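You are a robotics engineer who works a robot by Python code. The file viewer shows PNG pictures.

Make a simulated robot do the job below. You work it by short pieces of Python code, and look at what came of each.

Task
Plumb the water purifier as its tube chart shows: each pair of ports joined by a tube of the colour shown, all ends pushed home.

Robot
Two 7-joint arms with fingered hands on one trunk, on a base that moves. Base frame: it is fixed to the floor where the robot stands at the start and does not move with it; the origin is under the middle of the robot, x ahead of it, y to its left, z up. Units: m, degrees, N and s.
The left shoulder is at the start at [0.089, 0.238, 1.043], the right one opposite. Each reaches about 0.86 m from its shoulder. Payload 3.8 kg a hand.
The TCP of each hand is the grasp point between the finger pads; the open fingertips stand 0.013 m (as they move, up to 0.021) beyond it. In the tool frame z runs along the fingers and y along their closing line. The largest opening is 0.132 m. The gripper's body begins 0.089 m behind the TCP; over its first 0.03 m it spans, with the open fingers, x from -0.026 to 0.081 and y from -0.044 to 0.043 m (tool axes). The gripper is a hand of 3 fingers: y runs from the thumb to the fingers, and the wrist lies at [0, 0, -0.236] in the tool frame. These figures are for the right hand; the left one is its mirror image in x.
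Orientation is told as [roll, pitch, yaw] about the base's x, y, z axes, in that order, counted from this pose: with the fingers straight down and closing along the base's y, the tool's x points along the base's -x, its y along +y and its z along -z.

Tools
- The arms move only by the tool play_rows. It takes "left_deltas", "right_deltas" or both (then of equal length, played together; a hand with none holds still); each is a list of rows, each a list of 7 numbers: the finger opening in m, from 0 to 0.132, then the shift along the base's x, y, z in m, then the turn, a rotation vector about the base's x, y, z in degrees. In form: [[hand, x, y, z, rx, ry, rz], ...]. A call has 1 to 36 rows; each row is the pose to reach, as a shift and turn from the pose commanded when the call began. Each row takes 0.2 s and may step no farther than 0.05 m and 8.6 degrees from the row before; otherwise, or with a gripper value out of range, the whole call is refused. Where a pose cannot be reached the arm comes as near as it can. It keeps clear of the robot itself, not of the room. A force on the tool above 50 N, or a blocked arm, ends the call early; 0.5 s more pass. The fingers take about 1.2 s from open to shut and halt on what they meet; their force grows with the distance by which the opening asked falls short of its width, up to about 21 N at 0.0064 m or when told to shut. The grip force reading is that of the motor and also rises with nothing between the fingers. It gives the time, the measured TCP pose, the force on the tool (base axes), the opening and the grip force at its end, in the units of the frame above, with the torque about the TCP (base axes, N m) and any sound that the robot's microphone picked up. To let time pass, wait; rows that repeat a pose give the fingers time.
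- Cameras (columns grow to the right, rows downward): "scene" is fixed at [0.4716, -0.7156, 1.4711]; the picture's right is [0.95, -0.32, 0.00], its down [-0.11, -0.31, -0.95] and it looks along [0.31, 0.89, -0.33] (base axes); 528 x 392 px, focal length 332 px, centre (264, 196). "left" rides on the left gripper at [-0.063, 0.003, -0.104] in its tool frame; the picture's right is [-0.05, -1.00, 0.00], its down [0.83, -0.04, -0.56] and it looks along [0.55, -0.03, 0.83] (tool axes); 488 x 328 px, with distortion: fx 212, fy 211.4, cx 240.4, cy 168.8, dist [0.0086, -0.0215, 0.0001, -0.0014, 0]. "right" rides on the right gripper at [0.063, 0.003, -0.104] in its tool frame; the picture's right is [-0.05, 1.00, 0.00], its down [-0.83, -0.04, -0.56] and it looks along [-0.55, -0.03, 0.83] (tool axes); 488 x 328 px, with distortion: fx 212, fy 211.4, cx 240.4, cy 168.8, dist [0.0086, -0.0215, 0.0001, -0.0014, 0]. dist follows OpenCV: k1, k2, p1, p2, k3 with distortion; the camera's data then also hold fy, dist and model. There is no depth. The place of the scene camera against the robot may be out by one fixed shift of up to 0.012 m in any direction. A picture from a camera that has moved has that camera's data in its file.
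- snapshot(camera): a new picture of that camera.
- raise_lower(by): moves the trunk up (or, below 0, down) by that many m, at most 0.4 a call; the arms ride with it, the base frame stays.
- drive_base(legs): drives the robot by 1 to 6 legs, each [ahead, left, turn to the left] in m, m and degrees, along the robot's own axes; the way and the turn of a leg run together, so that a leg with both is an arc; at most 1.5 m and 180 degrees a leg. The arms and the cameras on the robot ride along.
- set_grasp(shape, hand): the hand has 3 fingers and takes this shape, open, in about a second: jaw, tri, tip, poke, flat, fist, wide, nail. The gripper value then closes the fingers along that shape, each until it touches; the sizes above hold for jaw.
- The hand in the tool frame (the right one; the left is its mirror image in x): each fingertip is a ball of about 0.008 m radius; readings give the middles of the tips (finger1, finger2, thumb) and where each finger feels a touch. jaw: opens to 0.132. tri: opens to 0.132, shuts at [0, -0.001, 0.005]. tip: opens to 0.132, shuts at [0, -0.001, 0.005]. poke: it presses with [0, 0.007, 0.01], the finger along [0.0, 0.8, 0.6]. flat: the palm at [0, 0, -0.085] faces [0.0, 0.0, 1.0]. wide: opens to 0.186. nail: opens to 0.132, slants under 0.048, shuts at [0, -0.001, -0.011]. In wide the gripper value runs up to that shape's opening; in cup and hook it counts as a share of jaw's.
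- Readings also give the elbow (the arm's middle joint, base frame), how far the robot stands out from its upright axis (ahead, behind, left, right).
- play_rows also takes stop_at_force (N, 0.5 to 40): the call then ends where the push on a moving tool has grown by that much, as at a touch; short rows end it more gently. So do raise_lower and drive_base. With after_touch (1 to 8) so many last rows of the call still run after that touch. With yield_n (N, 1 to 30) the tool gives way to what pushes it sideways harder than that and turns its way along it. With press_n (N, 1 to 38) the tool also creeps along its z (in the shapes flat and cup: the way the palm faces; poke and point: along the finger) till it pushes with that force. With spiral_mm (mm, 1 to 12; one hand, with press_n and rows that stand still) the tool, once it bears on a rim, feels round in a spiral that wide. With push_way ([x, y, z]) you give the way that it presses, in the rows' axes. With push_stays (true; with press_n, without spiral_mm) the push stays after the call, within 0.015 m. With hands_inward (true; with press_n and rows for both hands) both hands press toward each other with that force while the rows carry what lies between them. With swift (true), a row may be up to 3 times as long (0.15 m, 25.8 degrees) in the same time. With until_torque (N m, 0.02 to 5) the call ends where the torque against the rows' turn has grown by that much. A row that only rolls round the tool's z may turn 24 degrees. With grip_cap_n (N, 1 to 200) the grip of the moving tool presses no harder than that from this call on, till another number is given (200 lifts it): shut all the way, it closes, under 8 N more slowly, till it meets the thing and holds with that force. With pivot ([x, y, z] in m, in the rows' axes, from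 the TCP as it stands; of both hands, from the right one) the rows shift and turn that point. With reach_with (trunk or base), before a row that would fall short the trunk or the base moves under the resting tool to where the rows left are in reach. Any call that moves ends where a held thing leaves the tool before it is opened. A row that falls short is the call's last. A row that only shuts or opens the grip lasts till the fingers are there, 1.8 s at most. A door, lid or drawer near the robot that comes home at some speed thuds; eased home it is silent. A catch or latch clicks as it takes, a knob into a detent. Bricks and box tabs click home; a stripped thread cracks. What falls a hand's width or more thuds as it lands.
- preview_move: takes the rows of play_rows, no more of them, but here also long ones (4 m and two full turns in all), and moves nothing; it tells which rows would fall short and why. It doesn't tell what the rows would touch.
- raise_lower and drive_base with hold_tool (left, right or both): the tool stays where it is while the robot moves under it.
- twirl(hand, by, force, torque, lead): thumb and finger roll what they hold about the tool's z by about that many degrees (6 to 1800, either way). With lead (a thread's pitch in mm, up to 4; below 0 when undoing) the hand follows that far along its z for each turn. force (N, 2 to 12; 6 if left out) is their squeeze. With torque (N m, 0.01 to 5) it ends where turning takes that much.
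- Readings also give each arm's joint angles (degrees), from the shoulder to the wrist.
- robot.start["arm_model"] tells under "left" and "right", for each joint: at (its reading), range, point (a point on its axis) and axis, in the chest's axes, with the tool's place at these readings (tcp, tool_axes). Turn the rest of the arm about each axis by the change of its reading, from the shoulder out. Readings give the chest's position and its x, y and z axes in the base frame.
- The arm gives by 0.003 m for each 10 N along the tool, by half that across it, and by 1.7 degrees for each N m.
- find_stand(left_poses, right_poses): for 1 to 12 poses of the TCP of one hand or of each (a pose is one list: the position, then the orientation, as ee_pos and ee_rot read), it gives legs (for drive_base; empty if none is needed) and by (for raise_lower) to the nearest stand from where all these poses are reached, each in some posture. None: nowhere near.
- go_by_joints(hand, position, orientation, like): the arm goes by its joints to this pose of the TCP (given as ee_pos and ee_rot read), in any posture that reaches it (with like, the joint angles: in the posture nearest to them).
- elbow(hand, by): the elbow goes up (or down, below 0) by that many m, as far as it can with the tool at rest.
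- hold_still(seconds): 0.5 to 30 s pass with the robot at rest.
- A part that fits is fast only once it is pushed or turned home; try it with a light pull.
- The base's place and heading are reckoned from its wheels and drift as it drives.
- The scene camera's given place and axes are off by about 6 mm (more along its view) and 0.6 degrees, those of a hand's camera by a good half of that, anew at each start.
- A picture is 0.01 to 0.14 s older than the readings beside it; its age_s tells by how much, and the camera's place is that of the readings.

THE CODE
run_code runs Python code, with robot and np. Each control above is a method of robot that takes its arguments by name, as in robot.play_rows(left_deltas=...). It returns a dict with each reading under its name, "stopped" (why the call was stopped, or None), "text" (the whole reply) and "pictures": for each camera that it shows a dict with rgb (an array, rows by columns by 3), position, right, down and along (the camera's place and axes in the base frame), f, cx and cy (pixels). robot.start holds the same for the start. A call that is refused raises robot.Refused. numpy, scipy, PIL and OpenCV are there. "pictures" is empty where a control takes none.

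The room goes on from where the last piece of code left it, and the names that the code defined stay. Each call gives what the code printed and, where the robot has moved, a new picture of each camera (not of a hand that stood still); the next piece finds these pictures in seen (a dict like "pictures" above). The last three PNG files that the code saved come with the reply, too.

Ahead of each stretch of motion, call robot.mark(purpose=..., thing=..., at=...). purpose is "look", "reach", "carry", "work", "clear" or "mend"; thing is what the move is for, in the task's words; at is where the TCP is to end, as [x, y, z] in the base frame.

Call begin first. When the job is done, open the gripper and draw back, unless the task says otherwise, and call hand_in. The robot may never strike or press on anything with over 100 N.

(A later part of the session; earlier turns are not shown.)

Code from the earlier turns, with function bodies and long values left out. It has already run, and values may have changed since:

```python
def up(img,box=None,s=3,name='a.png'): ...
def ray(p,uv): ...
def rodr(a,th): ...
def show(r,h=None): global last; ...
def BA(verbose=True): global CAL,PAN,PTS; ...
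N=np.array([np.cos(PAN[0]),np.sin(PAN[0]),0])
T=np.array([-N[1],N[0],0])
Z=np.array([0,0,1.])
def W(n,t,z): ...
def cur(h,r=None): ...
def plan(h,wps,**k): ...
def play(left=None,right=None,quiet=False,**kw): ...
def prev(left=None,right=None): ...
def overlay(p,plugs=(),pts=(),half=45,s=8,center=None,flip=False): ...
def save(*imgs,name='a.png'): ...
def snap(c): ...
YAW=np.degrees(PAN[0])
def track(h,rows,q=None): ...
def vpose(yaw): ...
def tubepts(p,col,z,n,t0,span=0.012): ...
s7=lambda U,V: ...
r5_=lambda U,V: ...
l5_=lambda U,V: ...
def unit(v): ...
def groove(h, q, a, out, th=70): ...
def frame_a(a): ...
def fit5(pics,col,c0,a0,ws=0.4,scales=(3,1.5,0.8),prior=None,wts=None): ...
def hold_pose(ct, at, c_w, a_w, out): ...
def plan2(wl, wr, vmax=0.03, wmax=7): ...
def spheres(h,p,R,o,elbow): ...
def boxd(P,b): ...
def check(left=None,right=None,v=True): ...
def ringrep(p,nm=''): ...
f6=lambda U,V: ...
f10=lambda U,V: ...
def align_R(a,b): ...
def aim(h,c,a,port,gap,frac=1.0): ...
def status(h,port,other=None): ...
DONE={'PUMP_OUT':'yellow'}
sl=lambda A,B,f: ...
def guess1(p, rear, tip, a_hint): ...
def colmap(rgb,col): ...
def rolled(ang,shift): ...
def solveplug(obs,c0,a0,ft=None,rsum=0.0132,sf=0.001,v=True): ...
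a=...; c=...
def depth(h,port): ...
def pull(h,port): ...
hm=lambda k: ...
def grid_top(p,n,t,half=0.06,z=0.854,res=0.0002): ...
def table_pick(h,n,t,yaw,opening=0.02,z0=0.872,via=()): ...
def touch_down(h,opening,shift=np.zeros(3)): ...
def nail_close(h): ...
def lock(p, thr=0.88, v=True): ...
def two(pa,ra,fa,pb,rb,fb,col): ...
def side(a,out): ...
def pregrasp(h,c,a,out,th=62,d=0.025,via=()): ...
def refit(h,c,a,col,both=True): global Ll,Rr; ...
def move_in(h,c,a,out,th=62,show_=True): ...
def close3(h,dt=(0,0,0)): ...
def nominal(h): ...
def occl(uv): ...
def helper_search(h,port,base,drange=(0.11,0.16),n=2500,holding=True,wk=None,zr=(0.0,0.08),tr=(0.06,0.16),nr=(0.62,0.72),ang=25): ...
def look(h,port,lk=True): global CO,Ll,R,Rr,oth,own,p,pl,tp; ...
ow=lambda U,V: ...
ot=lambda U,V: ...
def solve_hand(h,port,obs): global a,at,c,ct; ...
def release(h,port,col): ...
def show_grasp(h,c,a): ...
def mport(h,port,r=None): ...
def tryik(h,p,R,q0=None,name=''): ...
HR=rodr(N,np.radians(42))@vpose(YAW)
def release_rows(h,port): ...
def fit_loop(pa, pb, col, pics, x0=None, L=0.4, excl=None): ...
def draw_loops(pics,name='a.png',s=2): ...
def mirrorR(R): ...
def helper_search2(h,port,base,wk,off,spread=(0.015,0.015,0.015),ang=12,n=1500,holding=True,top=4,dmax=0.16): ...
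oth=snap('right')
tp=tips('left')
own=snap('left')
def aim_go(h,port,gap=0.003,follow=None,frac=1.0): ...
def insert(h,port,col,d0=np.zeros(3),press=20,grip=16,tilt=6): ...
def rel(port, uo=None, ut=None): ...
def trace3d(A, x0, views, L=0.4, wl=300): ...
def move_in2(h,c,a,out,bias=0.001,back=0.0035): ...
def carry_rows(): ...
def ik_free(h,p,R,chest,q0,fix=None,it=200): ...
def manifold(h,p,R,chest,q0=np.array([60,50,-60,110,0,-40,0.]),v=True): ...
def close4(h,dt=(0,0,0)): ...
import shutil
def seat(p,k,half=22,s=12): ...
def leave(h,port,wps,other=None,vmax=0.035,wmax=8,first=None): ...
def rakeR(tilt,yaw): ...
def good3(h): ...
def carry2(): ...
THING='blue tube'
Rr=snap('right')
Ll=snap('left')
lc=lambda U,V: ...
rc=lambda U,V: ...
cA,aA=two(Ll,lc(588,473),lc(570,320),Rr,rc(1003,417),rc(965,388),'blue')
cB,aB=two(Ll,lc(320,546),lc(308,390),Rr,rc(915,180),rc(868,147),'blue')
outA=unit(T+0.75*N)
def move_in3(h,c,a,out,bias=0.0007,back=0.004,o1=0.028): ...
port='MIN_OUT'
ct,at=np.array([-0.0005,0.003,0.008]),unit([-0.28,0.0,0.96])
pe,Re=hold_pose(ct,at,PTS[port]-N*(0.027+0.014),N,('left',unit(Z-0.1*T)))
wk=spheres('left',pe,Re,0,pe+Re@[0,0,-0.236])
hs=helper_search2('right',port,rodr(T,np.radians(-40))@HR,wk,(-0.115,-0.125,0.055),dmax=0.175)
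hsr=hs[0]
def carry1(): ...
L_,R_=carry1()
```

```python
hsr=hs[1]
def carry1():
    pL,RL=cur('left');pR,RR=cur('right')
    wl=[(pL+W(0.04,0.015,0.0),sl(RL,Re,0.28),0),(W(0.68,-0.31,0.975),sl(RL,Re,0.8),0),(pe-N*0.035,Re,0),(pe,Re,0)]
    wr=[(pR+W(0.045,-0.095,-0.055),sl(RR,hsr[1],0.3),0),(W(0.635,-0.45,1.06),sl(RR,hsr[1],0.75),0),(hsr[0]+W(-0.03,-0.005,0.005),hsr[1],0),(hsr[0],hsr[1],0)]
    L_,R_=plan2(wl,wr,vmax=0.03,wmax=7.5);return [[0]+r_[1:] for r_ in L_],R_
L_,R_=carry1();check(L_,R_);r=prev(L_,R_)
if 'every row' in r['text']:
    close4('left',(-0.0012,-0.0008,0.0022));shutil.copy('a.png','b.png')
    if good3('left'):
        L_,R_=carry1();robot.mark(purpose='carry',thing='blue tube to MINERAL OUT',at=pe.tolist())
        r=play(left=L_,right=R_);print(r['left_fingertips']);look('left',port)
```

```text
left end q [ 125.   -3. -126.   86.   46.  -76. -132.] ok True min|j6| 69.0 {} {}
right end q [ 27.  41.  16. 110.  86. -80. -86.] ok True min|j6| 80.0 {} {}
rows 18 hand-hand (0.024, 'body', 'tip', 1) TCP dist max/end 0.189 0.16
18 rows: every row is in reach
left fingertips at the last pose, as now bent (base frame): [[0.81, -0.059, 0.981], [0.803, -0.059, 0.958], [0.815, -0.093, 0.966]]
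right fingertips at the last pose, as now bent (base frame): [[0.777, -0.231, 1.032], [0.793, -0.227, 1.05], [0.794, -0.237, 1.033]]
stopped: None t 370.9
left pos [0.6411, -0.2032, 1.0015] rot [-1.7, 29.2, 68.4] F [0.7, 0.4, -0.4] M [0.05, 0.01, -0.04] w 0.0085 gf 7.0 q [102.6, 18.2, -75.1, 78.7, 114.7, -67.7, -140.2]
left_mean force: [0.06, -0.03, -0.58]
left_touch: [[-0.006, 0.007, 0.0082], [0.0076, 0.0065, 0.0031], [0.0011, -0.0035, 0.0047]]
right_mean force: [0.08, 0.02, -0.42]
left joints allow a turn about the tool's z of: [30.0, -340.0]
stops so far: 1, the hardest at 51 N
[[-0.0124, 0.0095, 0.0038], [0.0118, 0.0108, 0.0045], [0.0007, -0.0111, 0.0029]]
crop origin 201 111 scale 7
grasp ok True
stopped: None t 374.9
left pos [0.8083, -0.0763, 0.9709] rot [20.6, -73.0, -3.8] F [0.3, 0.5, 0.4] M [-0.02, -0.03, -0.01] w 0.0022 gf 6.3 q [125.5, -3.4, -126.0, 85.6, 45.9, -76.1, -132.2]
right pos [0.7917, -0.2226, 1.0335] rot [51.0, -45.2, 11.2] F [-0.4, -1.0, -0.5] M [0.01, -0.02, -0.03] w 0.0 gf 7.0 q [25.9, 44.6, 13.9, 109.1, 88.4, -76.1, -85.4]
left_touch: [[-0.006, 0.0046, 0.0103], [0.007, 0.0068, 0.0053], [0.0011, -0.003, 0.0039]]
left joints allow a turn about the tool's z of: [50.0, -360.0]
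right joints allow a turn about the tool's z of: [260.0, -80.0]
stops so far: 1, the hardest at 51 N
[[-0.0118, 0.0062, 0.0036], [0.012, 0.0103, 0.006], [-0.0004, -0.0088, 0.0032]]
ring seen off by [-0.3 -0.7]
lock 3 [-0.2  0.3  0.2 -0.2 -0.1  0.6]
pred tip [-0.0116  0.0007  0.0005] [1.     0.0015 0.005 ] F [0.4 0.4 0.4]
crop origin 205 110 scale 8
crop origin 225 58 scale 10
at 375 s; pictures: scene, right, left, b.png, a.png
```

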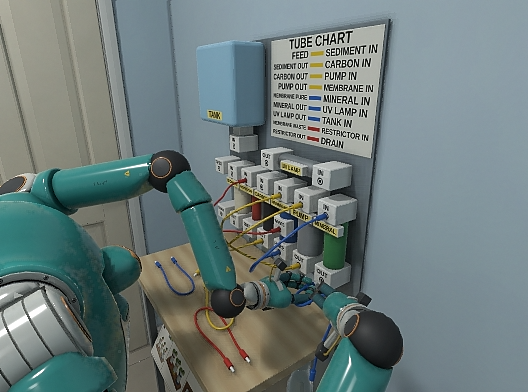

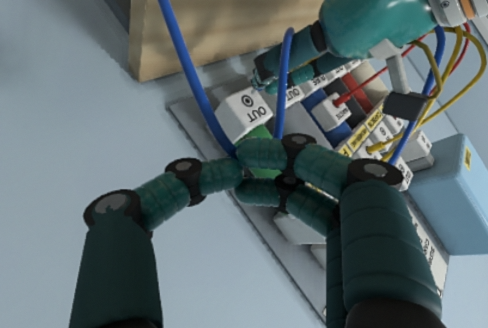

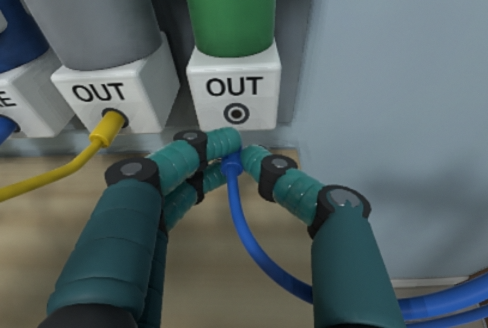

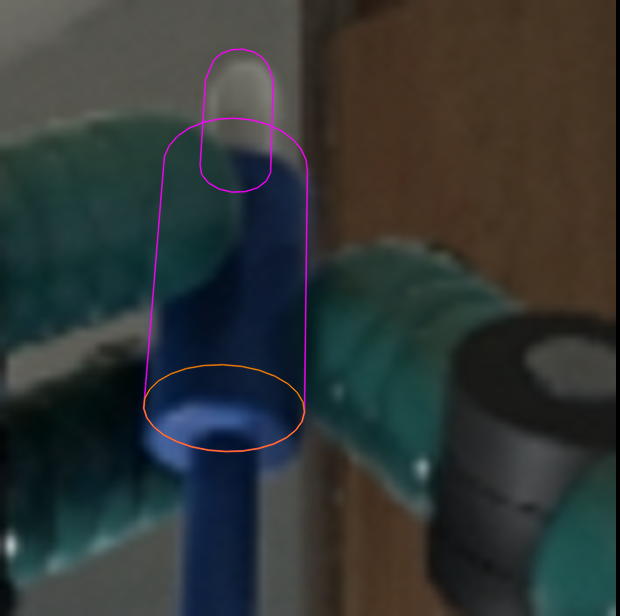

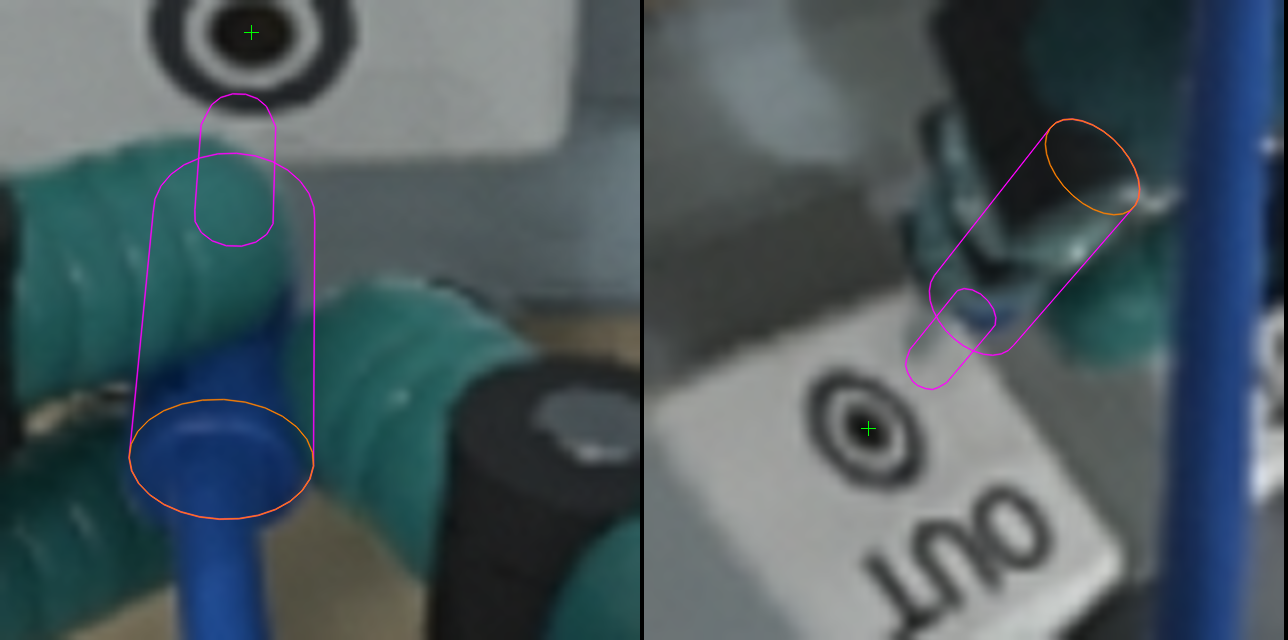

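```python
def enh(im,g=0.7): return (255*(im/255.)**g).astype(np.uint8)
save(enh(overlay(own,[],[PTS[port]]+tp,half=40,s=8,center=(245,150))),enh(overlay(oth,[],[PTS[port]]+tp,half=32,s=10,center=CO)))
```

```text
crop origin 205 110 scale 8
crop origin 225 58 scale 10
at 375 s; pictures: a.png
```

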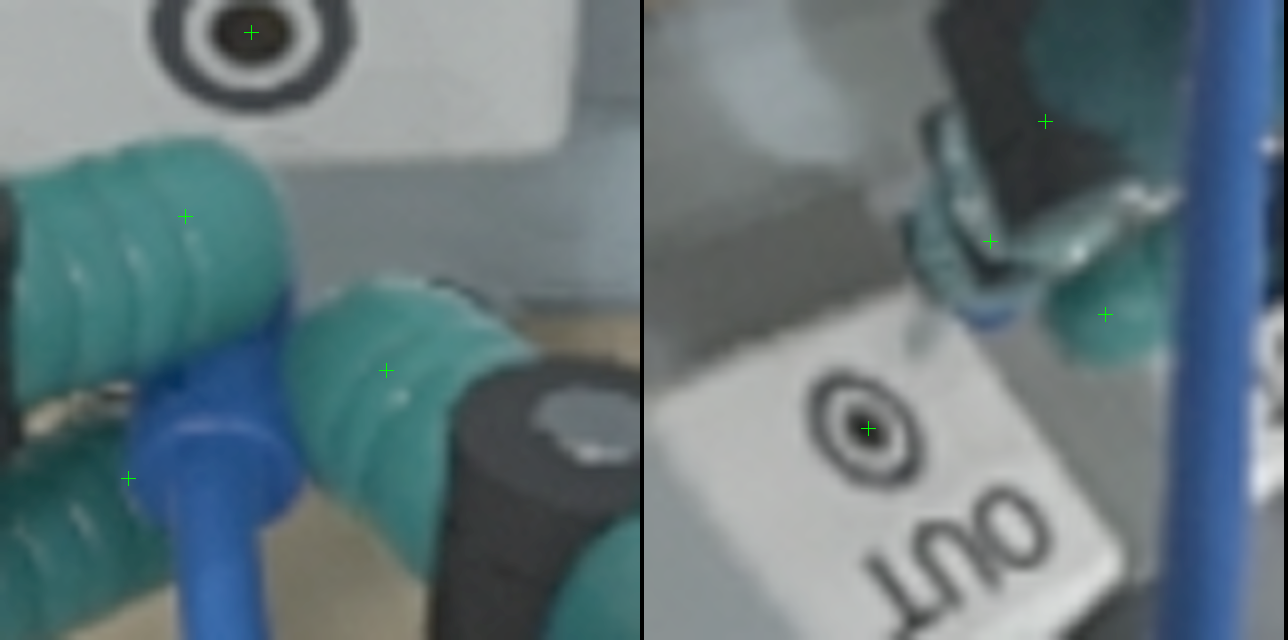

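```python
solve_hand('left',port,[(own,'rear',ow(217,479),0.5),(own,'axis',ow(213,300),0.7),(oth,'front',ot(978,292),0.8),(oth,'ball',ot(930,342),0.7)])
```

```text
res [-0.2 -0.2 -0.5  0.  -0.1  0.7 -0.2  0.3 -0.8 -0.4]
auto shift [ 0.0015 -0.0002 -0.0011] 0.085
in hand [0.001  0.0039 0.0074] [-0.2378  0.0416  0.9704] dir [ 0.9983  0.0474 -0.0339] tip [-0.0126  0.0029 -0.0017]
crop origin 205 110 scale 8
crop origin 225 58 scale 10
at 375 s; pictures: a.png
```

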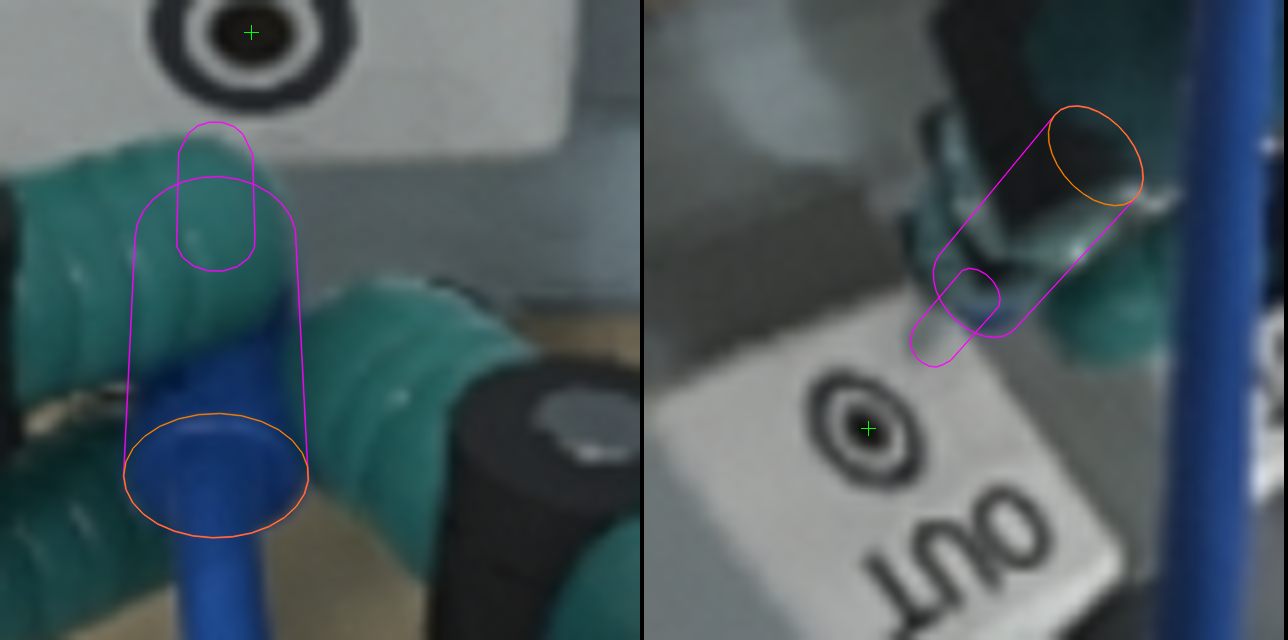

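```python
aim_go('left',port,gap=0.003)
```

```text
stopped: None t 375.9
left pos [0.8171, -0.0759, 0.9716] rot [22.7, -74.6, -8.1] F [-0.9, -0.3, -0.5] M [0.0, -0.01, 0.03] w 0.0021 gf 7.0 q [125.0, -3.2, -127.8, 85.5, 42.1, -74.9, -130.7]
left_touch: [[-0.0065, 0.005, 0.01], [0.007, 0.0069, 0.0049], [0.0014, -0.0019, 0.0044]]
left joints allow a turn about the tool's z of: [50.0, -360.0]
stops so far: 1, the hardest at 51 N
[[-0.0118, 0.0062, 0.0036], [0.012, 0.0103, 0.006], [-0.0004, -0.0088, 0.0032]]
lock 2 [ 0.  -0.   0.2 -0.4 -0.1  0.3]
pred tip [-0.0038 -0.0005  0.    ] [ 1.      0.0076 -0.0042] F [-0.9 -0.  -0.5]
crop origin 205 110 scale 8
crop origin 221 61 scale 10
at 376 s; pictures: scene, left, a.png
```

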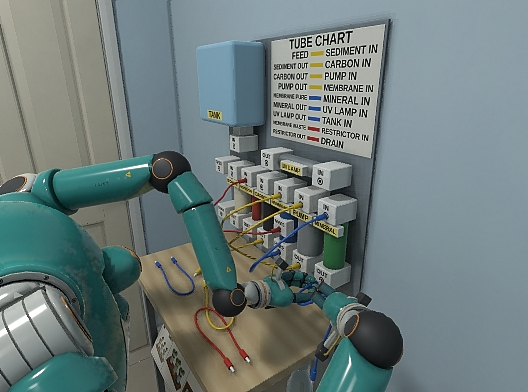

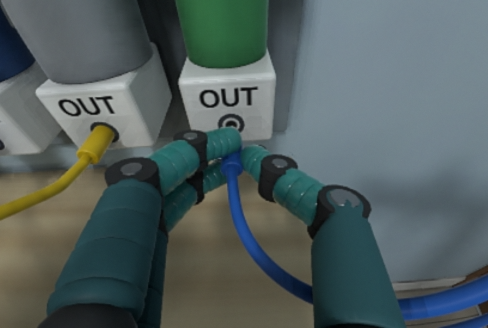

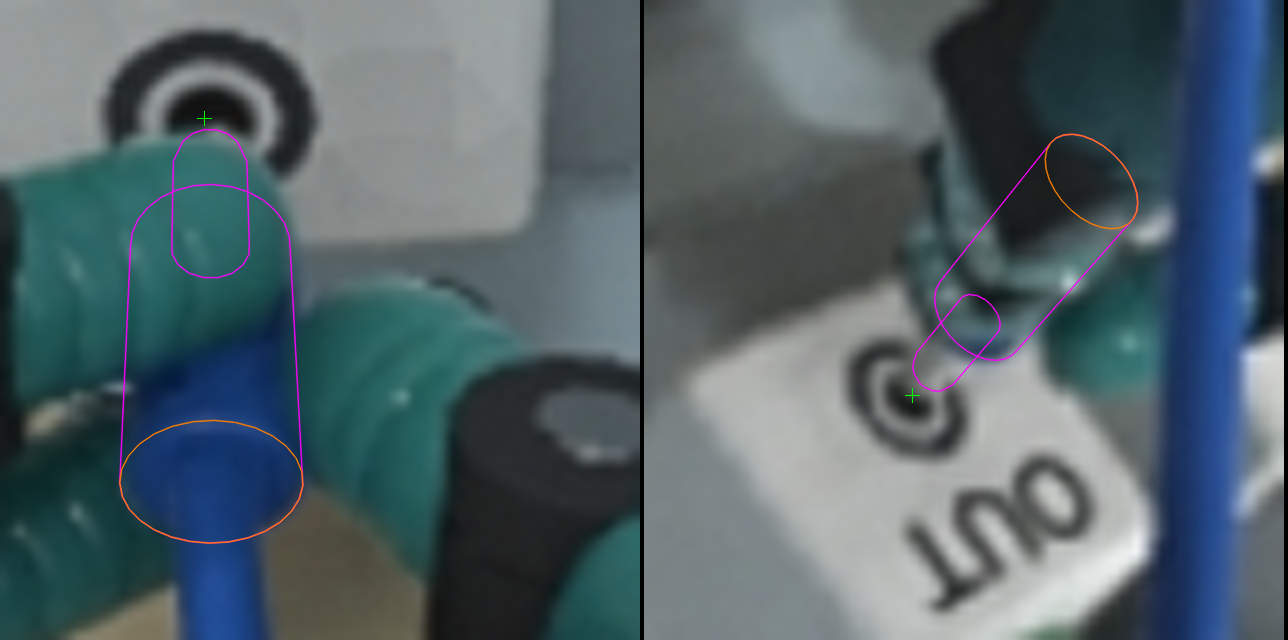

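```python
solve_hand('left',port,[(own,'ball',ow(216,162),0.6),(own,'rear',ow(217,479),0.5),(oth,'front',ot(978,321),0.8),(oth,'ball',ot(932,368),0.6)])
rel(port,ow(211,118),ot(907,400))
def offs(port,uo):
    o_,d_=ray(own,uo);X=o_+d_*((PTS[port]-o_)@N)/(d_@N);e=c+a*0.027-X;return -(e-N*(e@N))
d0=offs(port,ow(211,118));shutil.copy('a.png','b.png')
if np.linalg.norm(d0)<0.0025:
    ok=insert('left',port,'blue',d0=d0,tilt=4);print(ok);look('left',port,lk=False)
```

```text
res [ 0.   0.2 -0.1 -0.1 -0.2 -0.1  0.4  0.3  0.1 -0.4 -0.8]
auto shift [ 0.0019 -0.0002 -0.0009] 0.108
in hand [0.0006 0.0035 0.0076] [-0.2367  0.0373  0.9709] dir [ 1.      0.0034 -0.0058] tip [-0.0035 -0.001   0.0002]
crop origin 205 110 scale 8
crop origin 221 61 scale 10
hole by own [ 0.     -0.0005  0.0001] tip vs it [-0.0035 -0.0005  0.0001]
hole by other [-0.     -0.0015  0.0002] tip vs it [-0.0035  0.0005  0.0001]
stopped: stopped in row 5 (left hand): the force on the tool changed by as much as was asked; the commanded pose now lies on the row's line, as far along as the tool got t 377.5
left pos [0.8264, -0.0723, 0.9723] rot [23.1, -74.8, -8.5] F [2.3, 0.9, 0.3] M [0.01, -0.01, -0.02] w 0.0021 gf 9.4 q [124.4, -3.0, -128.3, 83.8, 41.6, -73.6, -131.5]
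left_touch: [[-0.0057, 0.004, 0.0109], [0.007, 0.0067, 0.0048], [0.0011, -0.0028, 0.0037]]
left joints allow a turn about the tool's z of: [50.0, -360.0]
stops so far: 1, the hardest at 51 N
stopped in row 5 (left hand): the force on the tool changed by as much as was asked; the commanded pose now lies on the row's line, as far along as the tool got
depth [ 0.0064 -0.0001  0.001 ] [[-0.0112, 0.0058, 0.004], [0.012, 0.0103, 0.006], [-0.0004, -0.0088, 0.0032]]
F [2.5 0.2 0.3] Mport [ 0.005  0.005 -0.019]
stopped: None t 379.6
left pos [0.8414, -0.0726, 0.9689] rot [30.0, -77.4, -15.6] F [-13.8, -8.4, -0.1] M [-0.06, -0.02, 0.06] w 0.0009 gf 16.2 q [121.7, -4.9, -130.7, 78.6, 39.1, -73.5, -131.4]
left_mean force: [-12.65, -7.74, 0.31]
left_touch: [[-0.0053, 0.0044, -0.002], [0.0061, 0.0084, 0.0003], [-0.0009, 0.0009, 0.0022]]
right_mean force: [0.26, 0.43, -0.45]
left joints allow a turn about the tool's z of: [50.0, -360.0]
heard: snap
stops so far: 1, the hardest at 51 N
depth [ 0.0209 -0.0047 -0.0005] [[-0.0119, -0.0026, 0.0005], [0.0123, 0.0063, 0.0042], [0.0002, -0.0052, 0.0017]]
F [-15.6  -4.3  -0.1] Mport [-0.063 -0.001  0.011]
stopped: None t 380.8
left pos [0.8397, -0.0714, 0.9691] rot [30.3, -77.8, -15.9] F [5.6, -4.2, 0.0] M [-0.09, 0.02, -0.1] w 0.0 gf 12.0 q [122.1, -4.8, -130.5, 80.0, 38.9, -74.6, -130.6]
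left_mean force: [2.35, -4.62, -0.02]
left_touch: [[-0.0055, 0.0043, -0.0013], [0.006, 0.0093, 0.0006], [-0.0005, -0.0003, 0.0027]]
right_mean force: [0.01, -0.03, -0.44]
left joints allow a turn about the tool's z of: [50.0, -360.0]
stops so far: 1, the hardest at 51 N
pulled: depth [ 0.0196 -0.0031 -0.0001] F [ 4.2 -5.6  0. ]
True
lock 2 [-0.1  0.   0.1 -0.2  0.   0.3]
pred tip [ 0.0196 -0.0031 -0.0001] [ 0.9983 -0.0039  0.0582] F [ 4.2 -5.6  0. ]
crop origin 205 110 scale 8
crop origin 211 71 scale 10
at 381 s; pictures: scene, left, b.png, a.png
```

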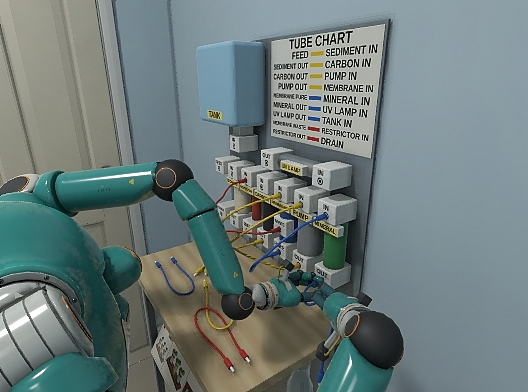

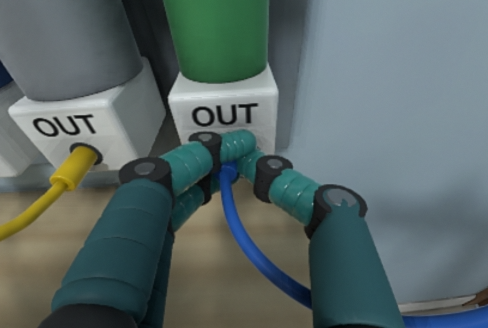

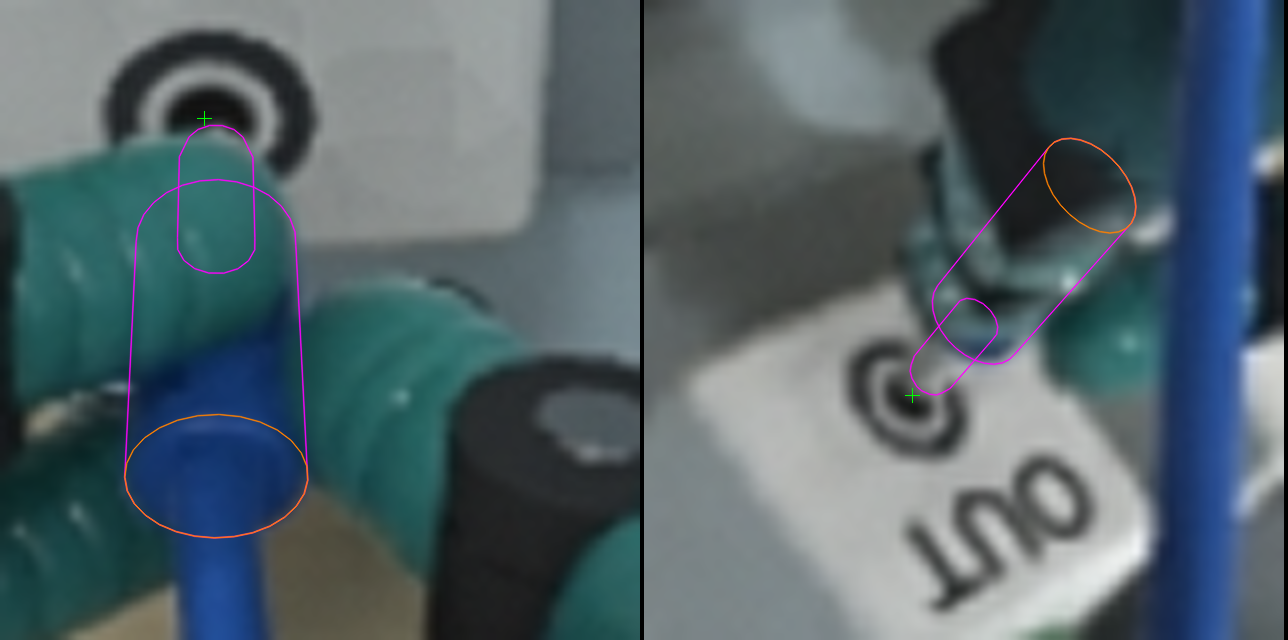

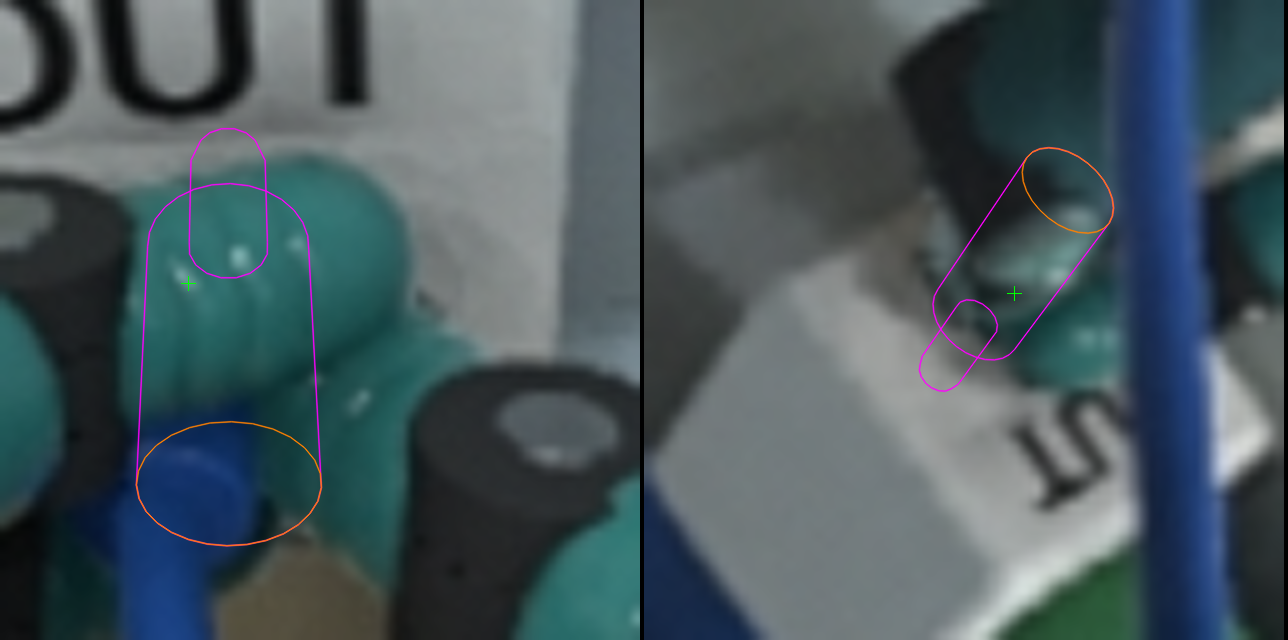

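```python
pL,RL=cur('left');pR,RR=cur('right');outB=unit(T-0.55*N)
Rg=groove('left',W(0.65,-0.39,0.97),unit(-Z+0.0*N),outB,58)[1];ph=W(0.675,-0.392,1.092);Rh=rodr(T,np.radians(-15))@HR
wl=[(W(0.71,-0.285,1.0),sl(RL,Rg,0.06),0.03),(W(0.63,-0.29,0.965),sl(RL,Rg,0.5),0.03),(W(0.615,-0.345,0.905),Rg,0.03)]
wr=[(pR,RR,0),(pR+W(-0.005,0,0.005),sl(RR,Rh,0.1),0),(pR*0.5+ph*0.5,sl(RR,Rh,0.6),0),(ph,Rh,0)]
rows=leave('left',port,wl,wr);check(**rows);r=prev(**rows)
if 'every row' in r['text']:
    DONE[port]='blue';robot.mark(purpose='reach',thing='second end of the blue tube',at=wl[-1][0].tolist())
    r=play(**rows)
```

```text
sleeve in tool [0.0004 0.0064 0.0018]
left end q [ 89.  23. -79. 100.  60. -59. -49.] ok True min|j6| 59.0 {'low': (0.011, 'kn', 0)} {'low': (-0.001, 'tip', 0)}
right end q [ 50.  54.  -0. 103.  97. -97. -51.] ok True min|j6| 76.0 {} {}
rows 24 hand-hand (0.058, 'kn', 'kn', 7) TCP dist max/end 0.202 0.202
24 rows: every row is in reach
left fingertips at the last pose, as now bent (base frame): [[0.678, -0.154, 0.9], [0.688, -0.175, 0.91], [0.689, -0.159, 0.905]]
right fingertips at the last pose, as now bent (base frame): [[0.742, -0.199, 1.099], [0.766, -0.196, 1.105], [0.759, -0.206, 1.094]]
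stopped: None t 386.1
left pos [0.6836, -0.1632, 0.9092] rot [0.3, 31.6, 134.7] F [-0.2, -0.9, 0.4] M [0.03, 0.03, 0.01] w 0.0313 gf 0.1 q [86.9, 22.5, -76.1, 100.2, 59.9, -61.6, -51.3]
right pos [0.7567, -0.191, 1.0926] rot [42.0, -14.9, 15.9] F [0.5, 0.3, -0.6] M [0.01, 0.01, -0.03] w 0.0 gf 6.9 q [49.7, 54.5, -0.7, 102.8, 97.0, -96.4, -51.1]
left joints allow a turn about the tool's z of: [320.0, -250.0]
right joints allow a turn about the tool's z of: [230.0, -120.0]
stops so far: 1, the hardest at 51 N
at 386 s; pictures: scene, right, left
```

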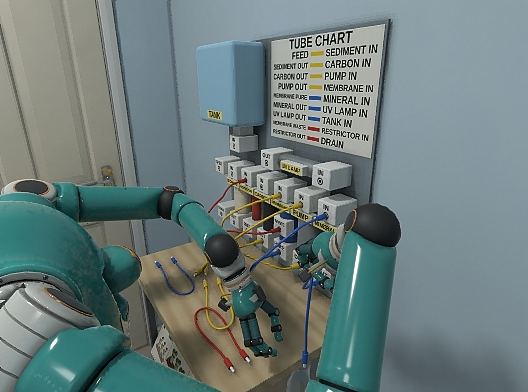

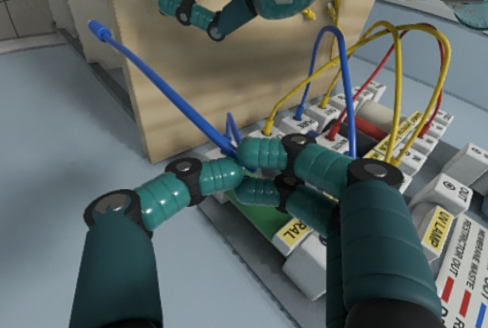

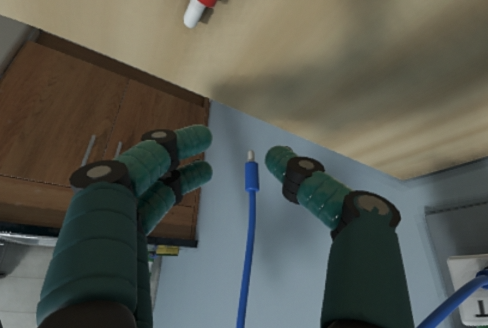

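```python
print(last['right_fingertips'])
Rr=snap('right');Ll=snap('left');save(up(Ll['rgb'],(215,130,295,210),8),up(Rr['rgb'],(70,0,134,64),10));up(Rr['rgb'],(190,110,310,230),6,'b.png');
```

```text
[[0.0124, 0.0049, -0.0101], [-0.0121, 0.002, -0.0116], [0.0001, -0.0095, -0.0108]]
at 386 s; pictures: a.png, b.png
```

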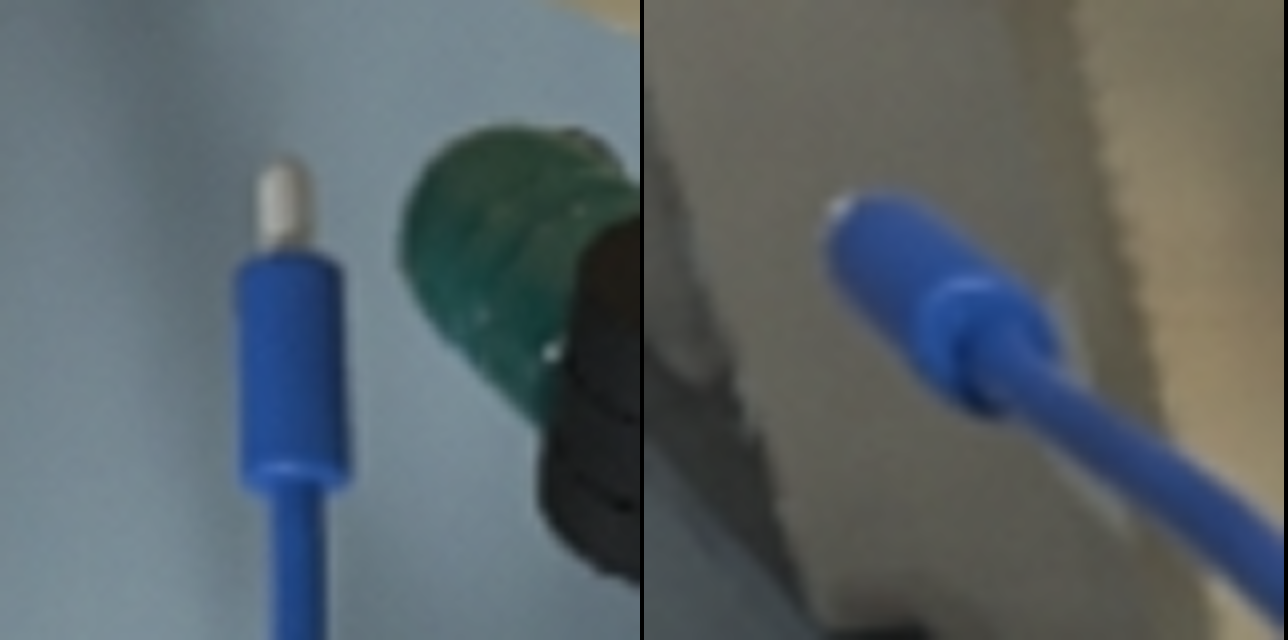

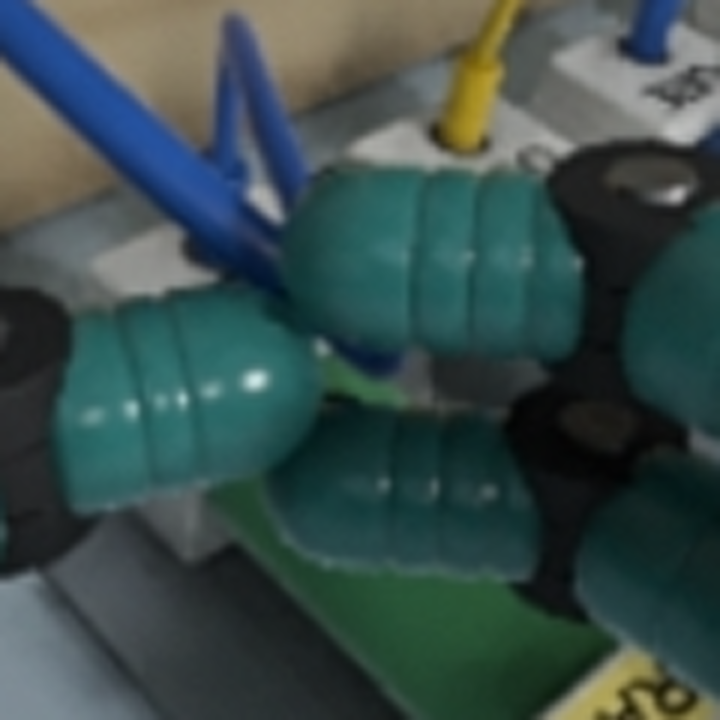

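```python
cB,aB=two(Ll,(215+298/8,130+476/8),(215+288/8,130+268/8),Rr,(70+(988-644)/10,345/10),(70+(887-644)/10,248/10),'blue')
move_in3('left',cB,aB,outB,bias=0.0005,back=0.0035)
```

```text
tri err [0.0003, 0.0003] [0.0008, 0.0008] len 0.0256 c [ 0.6585 -0.3976  0.8875] a [-0.0331  0.0112 -0.9994] 0.375
left end q [ 89.  12. -76.  78.  67. -58. -63.] ok True min|j6| 58.0 {} {}
rows 5 hand-hand (0.042, 'body', 'tip', 4) TCP dist max/end 0.199 0.199
5 rows: every row is in reach
left fingertips at the last pose, as now bent (base frame): [[0.719, -0.209, 0.883], [0.734, -0.223, 0.896], [0.759, -0.183, 0.889]]
stopped: None t 387.7
left pos [0.7402, -0.1989, 0.8933] rot [1.6, 30.5, 135.3] F [-0.8, -0.7, 0.1] M [0.0, -0.06, -0.01] w 0.0191 gf 0.1 q [88.7, 12.0, -75.4, 78.7, 66.6, -57.7, -63.1]
left joints allow a turn about the tool's z of: [110.0, -270.0]
stops so far: 1, the hardest at 51 N
plug in tool [-0.0008  0.0023  0.0063] [-0.522   0.0173  0.8528] axis at tips [0.0003 0.0022] s -0.0021 0.274
crop origin 200 105 scale 6
crop origin 73 1 scale 10
at 388 s; pictures: scene, left, a.png
```

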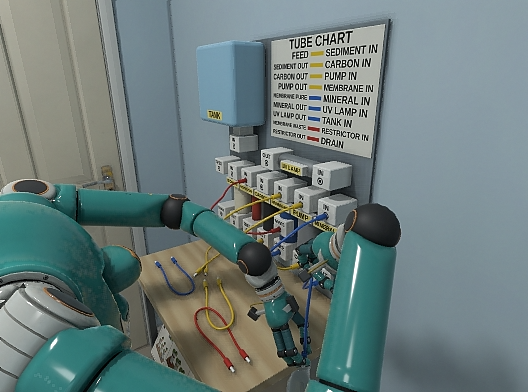

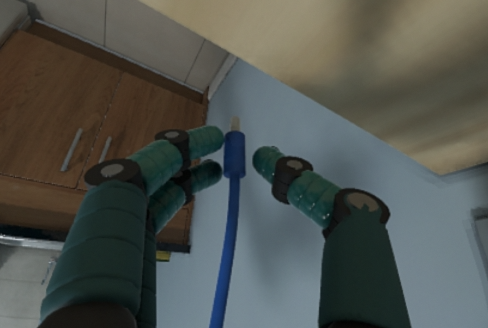

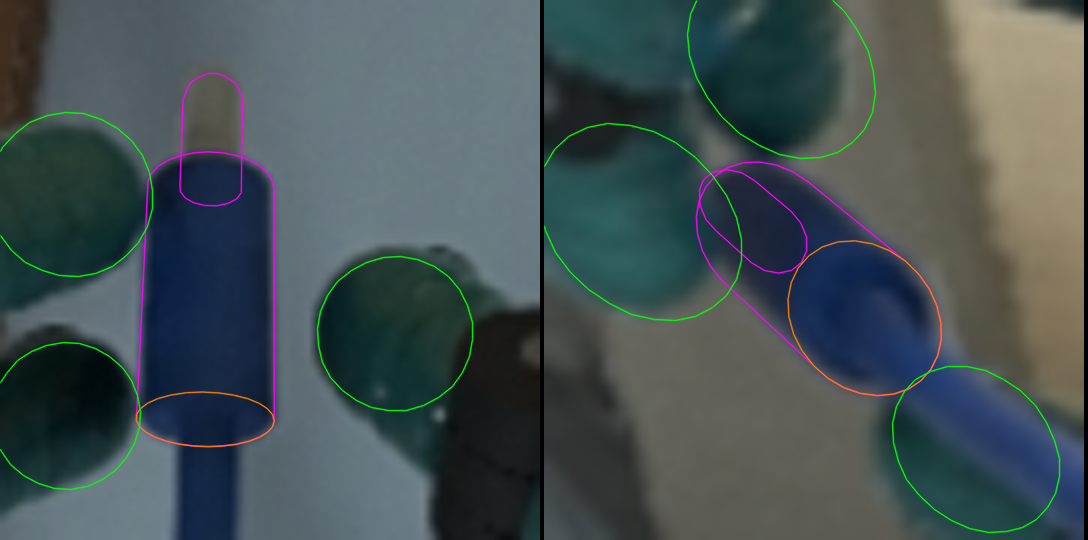

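```python
port='UV_IN';ct,at=np.array([-0.0005,0.003,0.008]),unit([-0.28,0.0,0.96])
pe,Re=hold_pose(ct,at,PTS[port]-N*(0.027+0.014),N,('left',unit(T+0.45*Z)))
wk=spheres('left',pe,Re,0,pe+Re@[0,0,-0.236])
hs=helper_search2('right',port,rodr(T,np.radians(-25))@rodr(N,np.radians(62))@vpose(YAW),wk,(-0.08,-0.14,0.035),holding=False,spread=(0.012,0.012,0.02),ang=10,n=800);hsr=hs[0]
def carry2():
    pL,RL=cur('left');pR,RR=cur('right')
    wl=[(pL,RL,0),(pL+W(-0.015,0.015,0.02),sl(RL,Re,0.06),0),(W(0.635,-0.35,1.04),sl(RL,Re,0.38),0),(W(0.66,-0.295,1.19),sl(RL,Re,0.8),0),(pe-N*0.045,Re,0),(pe,Re,0)]
    wr=[(pR-RR[:,2]*0.004,RR,0.032),(pR-RR[:,2]*0.04,RR,0.032),(W(0.68,-0.48,1.17),sl(RR,hsr[1],0.4),0.02),(W(0.70,-0.47,1.24),sl(RR,hsr[1],0.8),0.0),(hsr[0]-T*0.03,hsr[1],0.0),(hsr[0],hsr[1],0.0)]
    L_,R_=plan2(wl,wr,vmax=0.035,wmax=8)
    R_=[[0.03,0,0,0,0,0,0]]+[[max(r[0],0.03) if i<2 else r[0]]+r[1:] for i,r in enumerate(R_)];L_=[[0,0,0,0,0,0,0]]+[[0]+r[1:] for r in L_]
    return L_,R_
L_,R_=carry2();check(L_,R_);r=prev(L_,R_)
if 'every row' in r['text']:
    close4('left',(0.0006,0.0,-0.0012));shutil.copy('a.png','b.png')
    if good3('left'):
        L_,R_=carry2();robot.mark(purpose='carry',thing='blue tube to UV LAMP IN',at=pe.tolist())
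        r=play(left=L_,right=R_);print(r['left_fingertips']);look('left',port)
```

```text
helper [ 0.735 -0.413  1.267] z [ 0.34  0.88 -0.32] x [-0.83  0.13 -0.54] clear 31 view 60 [[267.0, 72.0], [257.0, 88.0], [248.0, 104.0]] [ 63.  52.  10.  84. 104. -90. -65.]
helper [ 0.733 -0.416  1.284] z [ 0.27  0.87 -0.4 ] x [-0.91  0.1  -0.4 ] clear 25 view 61 [[258.0, 76.0], [253.0, 93.0], [247.0, 110.0]] [ 71.  54.   5.  77. 106. -97. -58.]
helper [ 0.726 -0.418  1.277] z [ 0.33  0.89 -0.33] x [-0.84  0.11 -0.54] clear 30 view 60 [[257.0, 74.0], [249.0, 90.0], [240.0, 105.0]] [ 64.  53.  10.  84. 106. -92. -65.]
helper [ 0.735 -0.408  1.257] z [ 0.34  0.9  -0.27] x [-0.8   0.13 -0.59] clear 27 view 60 [[267.0, 77.0], [257.0, 92.0], [246.0, 108.0]] [ 60.  50.  12.  86. 105. -88. -69.]
left end q [129.  36. -98. 111.  28. -75. -90.] ok True min|j6| 58.0 {} {}
right end q [ 63.  52.  10.  84. 104. -90. -65.] ok True min|j6| 90.0 {} {}
rows 17 hand-hand (0.039, 'body', 'tip', 0) TCP dist max/end 0.204 0.151
17 rows: every row is in reach
left fingertips at the last pose, as now bent (base frame): [[0.803, -0.033, 1.223], [0.801, -0.055, 1.213], [0.804, -0.056, 1.247]]
right fingertips at the last pose, as now bent (base frame): [[0.805, -0.207, 1.267], [0.827, -0.207, 1.278], [0.823, -0.211, 1.262]]
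stopped: None t 389.6
left pos [0.7406, -0.1979, 0.8943] rot [1.6, 30.5, 135.4] F [0.4, 0.2, 0.2] M [-0.03, 0.03, -0.02] w 0.0096 gf 8.3 q [88.8, 12.1, -75.3, 78.9, 66.5, -57.8, -62.9]
left_mean force: [0.33, 0.3, 0.22]
left_touch: [[-0.0078, 0.006, 0.0089], [0.0077, 0.0059, 0.0024], [0.0005, -0.0034, 0.0027]]
right_mean force: [-0.26, -0.41, -0.19]
left joints allow a turn about the tool's z of: [110.0, -270.0]
stops so far: 1, the hardest at 51 N
[[-0.012, 0.0093, 0.0037], [0.0124, 0.0108, 0.0038], [-0.0001, -0.0108, 0.0027]]
crop origin 201 111 scale 7
grasp ok True
stopped: None t 394.3
left pos [0.7986, -0.0496, 1.2314] rot [-82.8, -22.8, 88.3] F [-0.7, 0.6, 0.0] M [0.03, -0.04, -0.02] w 0.004 gf 9.9 q [129.2, 35.9, -97.7, 110.8, 28.0, -74.8, -89.7]
right pos [0.8194, -0.1972, 1.2665] rot [67.5, -32.6, 7.4] F [1.0, -0.2, 0.5] M [-0.03, -0.02, -0.01] w 0.0 gf 7.1 q [62.6, 53.7, 8.5, 84.5, 106.3, -88.8, -65.4]
left_touch: [[-0.0061, 0.0053, 0.0067], [0.0071, 0.0072, 0.0027], [0.0007, -0.0009, 0.0029]]
left joints allow a turn about the tool's z of: [130.0, -300.0]
right joints allow a turn about the tool's z of: [260.0, -100.0]
stops so far: 1, the hardest at 51 N
[[-0.012, 0.0044, 0.0039], [0.0125, 0.0095, 0.0052], [0.0001, -0.0073, 0.002]]
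ring seen off by [ 0.3 -1.1]
lock 1 [-0.2  0.1  0.4 -0.   0.6  0.2]
pred tip [-0.0137  0.0007 -0.0006] [ 1.      0.0033 -0.0024] F [-0.5  0.8  0. ]
crop origin 205 110 scale 8
crop origin 225 57 scale 10
at 395 s; pictures: scene, right, left, b.png, a.png
```

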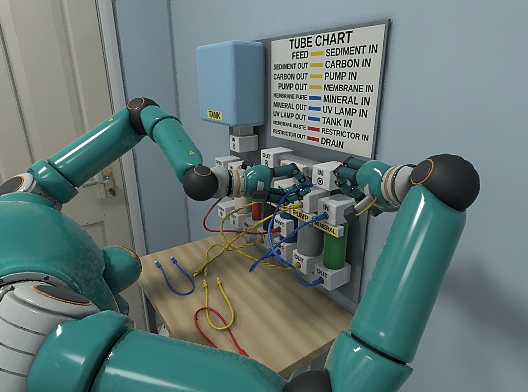

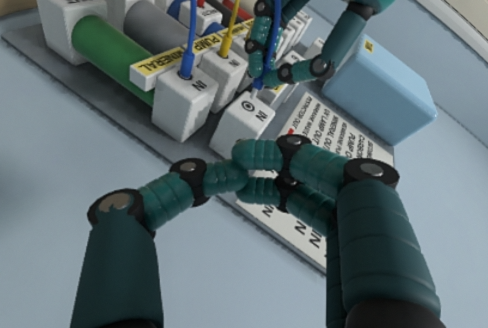

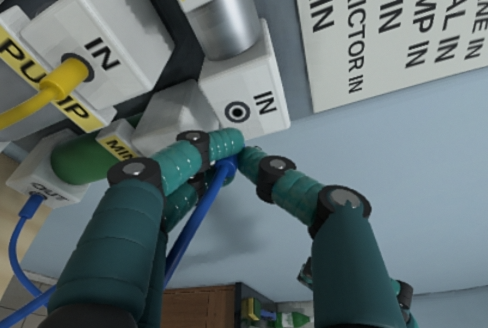

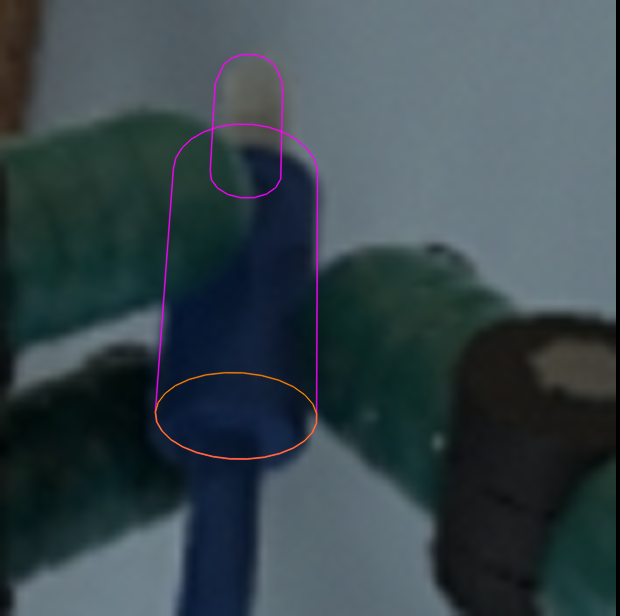

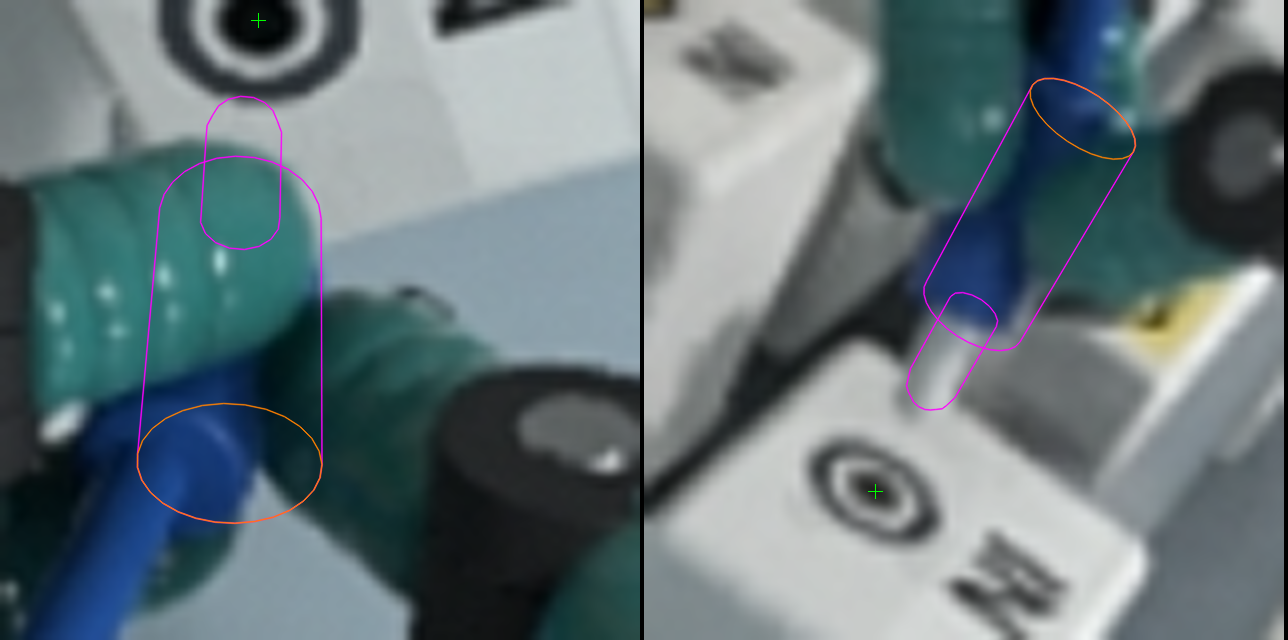

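```python
import inspect
print(DONE, port, THING)
look('left',port)
```

```text
{'PUMP_OUT': 'yellow', 'MEM_IN': 'yellow', 'RES_IN': 'red', 'MEM_WASTE': 'red', 'MIN_IN': 'blue', 'MEM_PURE': 'blue', 'PUMP_IN': 'yellow', 'CAR_OUT': 'yellow', 'MIN_OUT': 'blue'} UV_IN blue tube
ring seen off by [-0.1 -0. ]
lock 1 [-0.2  0.1  0.4  0.   0.5  0.1]
pred tip [-0.0137  0.0008 -0.0006] [ 1.      0.0033 -0.0024] F [-0.5  0.8  0. ]
crop origin 205 110 scale 8
crop origin 225 57 scale 10
at 397 s; pictures: a.png
```

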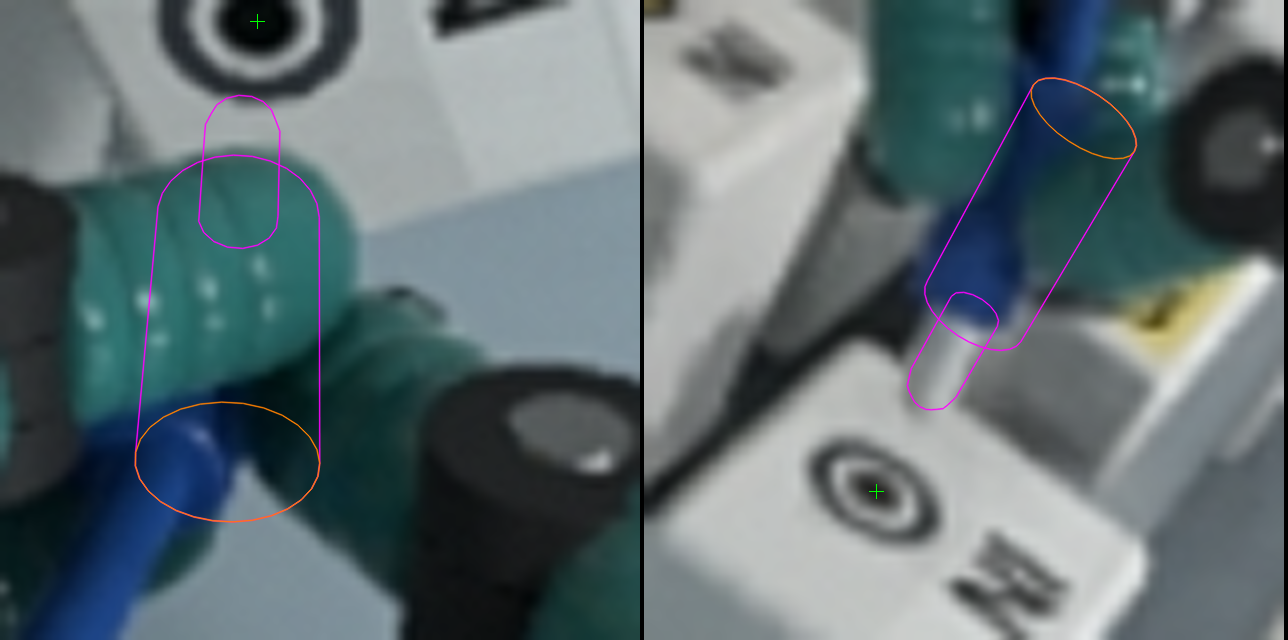

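```python
print(tp, last['left_fingertips'])
from PIL import Image
Image.fromarray(own['rgb']).resize((976,656),Image.BICUBIC).save('b.png');Image.fromarray(oth['rgb']).resize((976,656),Image.BICUBIC).save('c.png')
```

```text
[array([ 0.8023, -0.0368,  1.2316]), array([ 0.8023, -0.0573,  1.2173]), array([ 0.8014, -0.0525,  1.2378])] [[-0.012, 0.0044, 0.0039], [0.0125, 0.0095, 0.0052], [0.0001, -0.0073, 0.002]]
at 397 s; pictures: b.png, c.png
```

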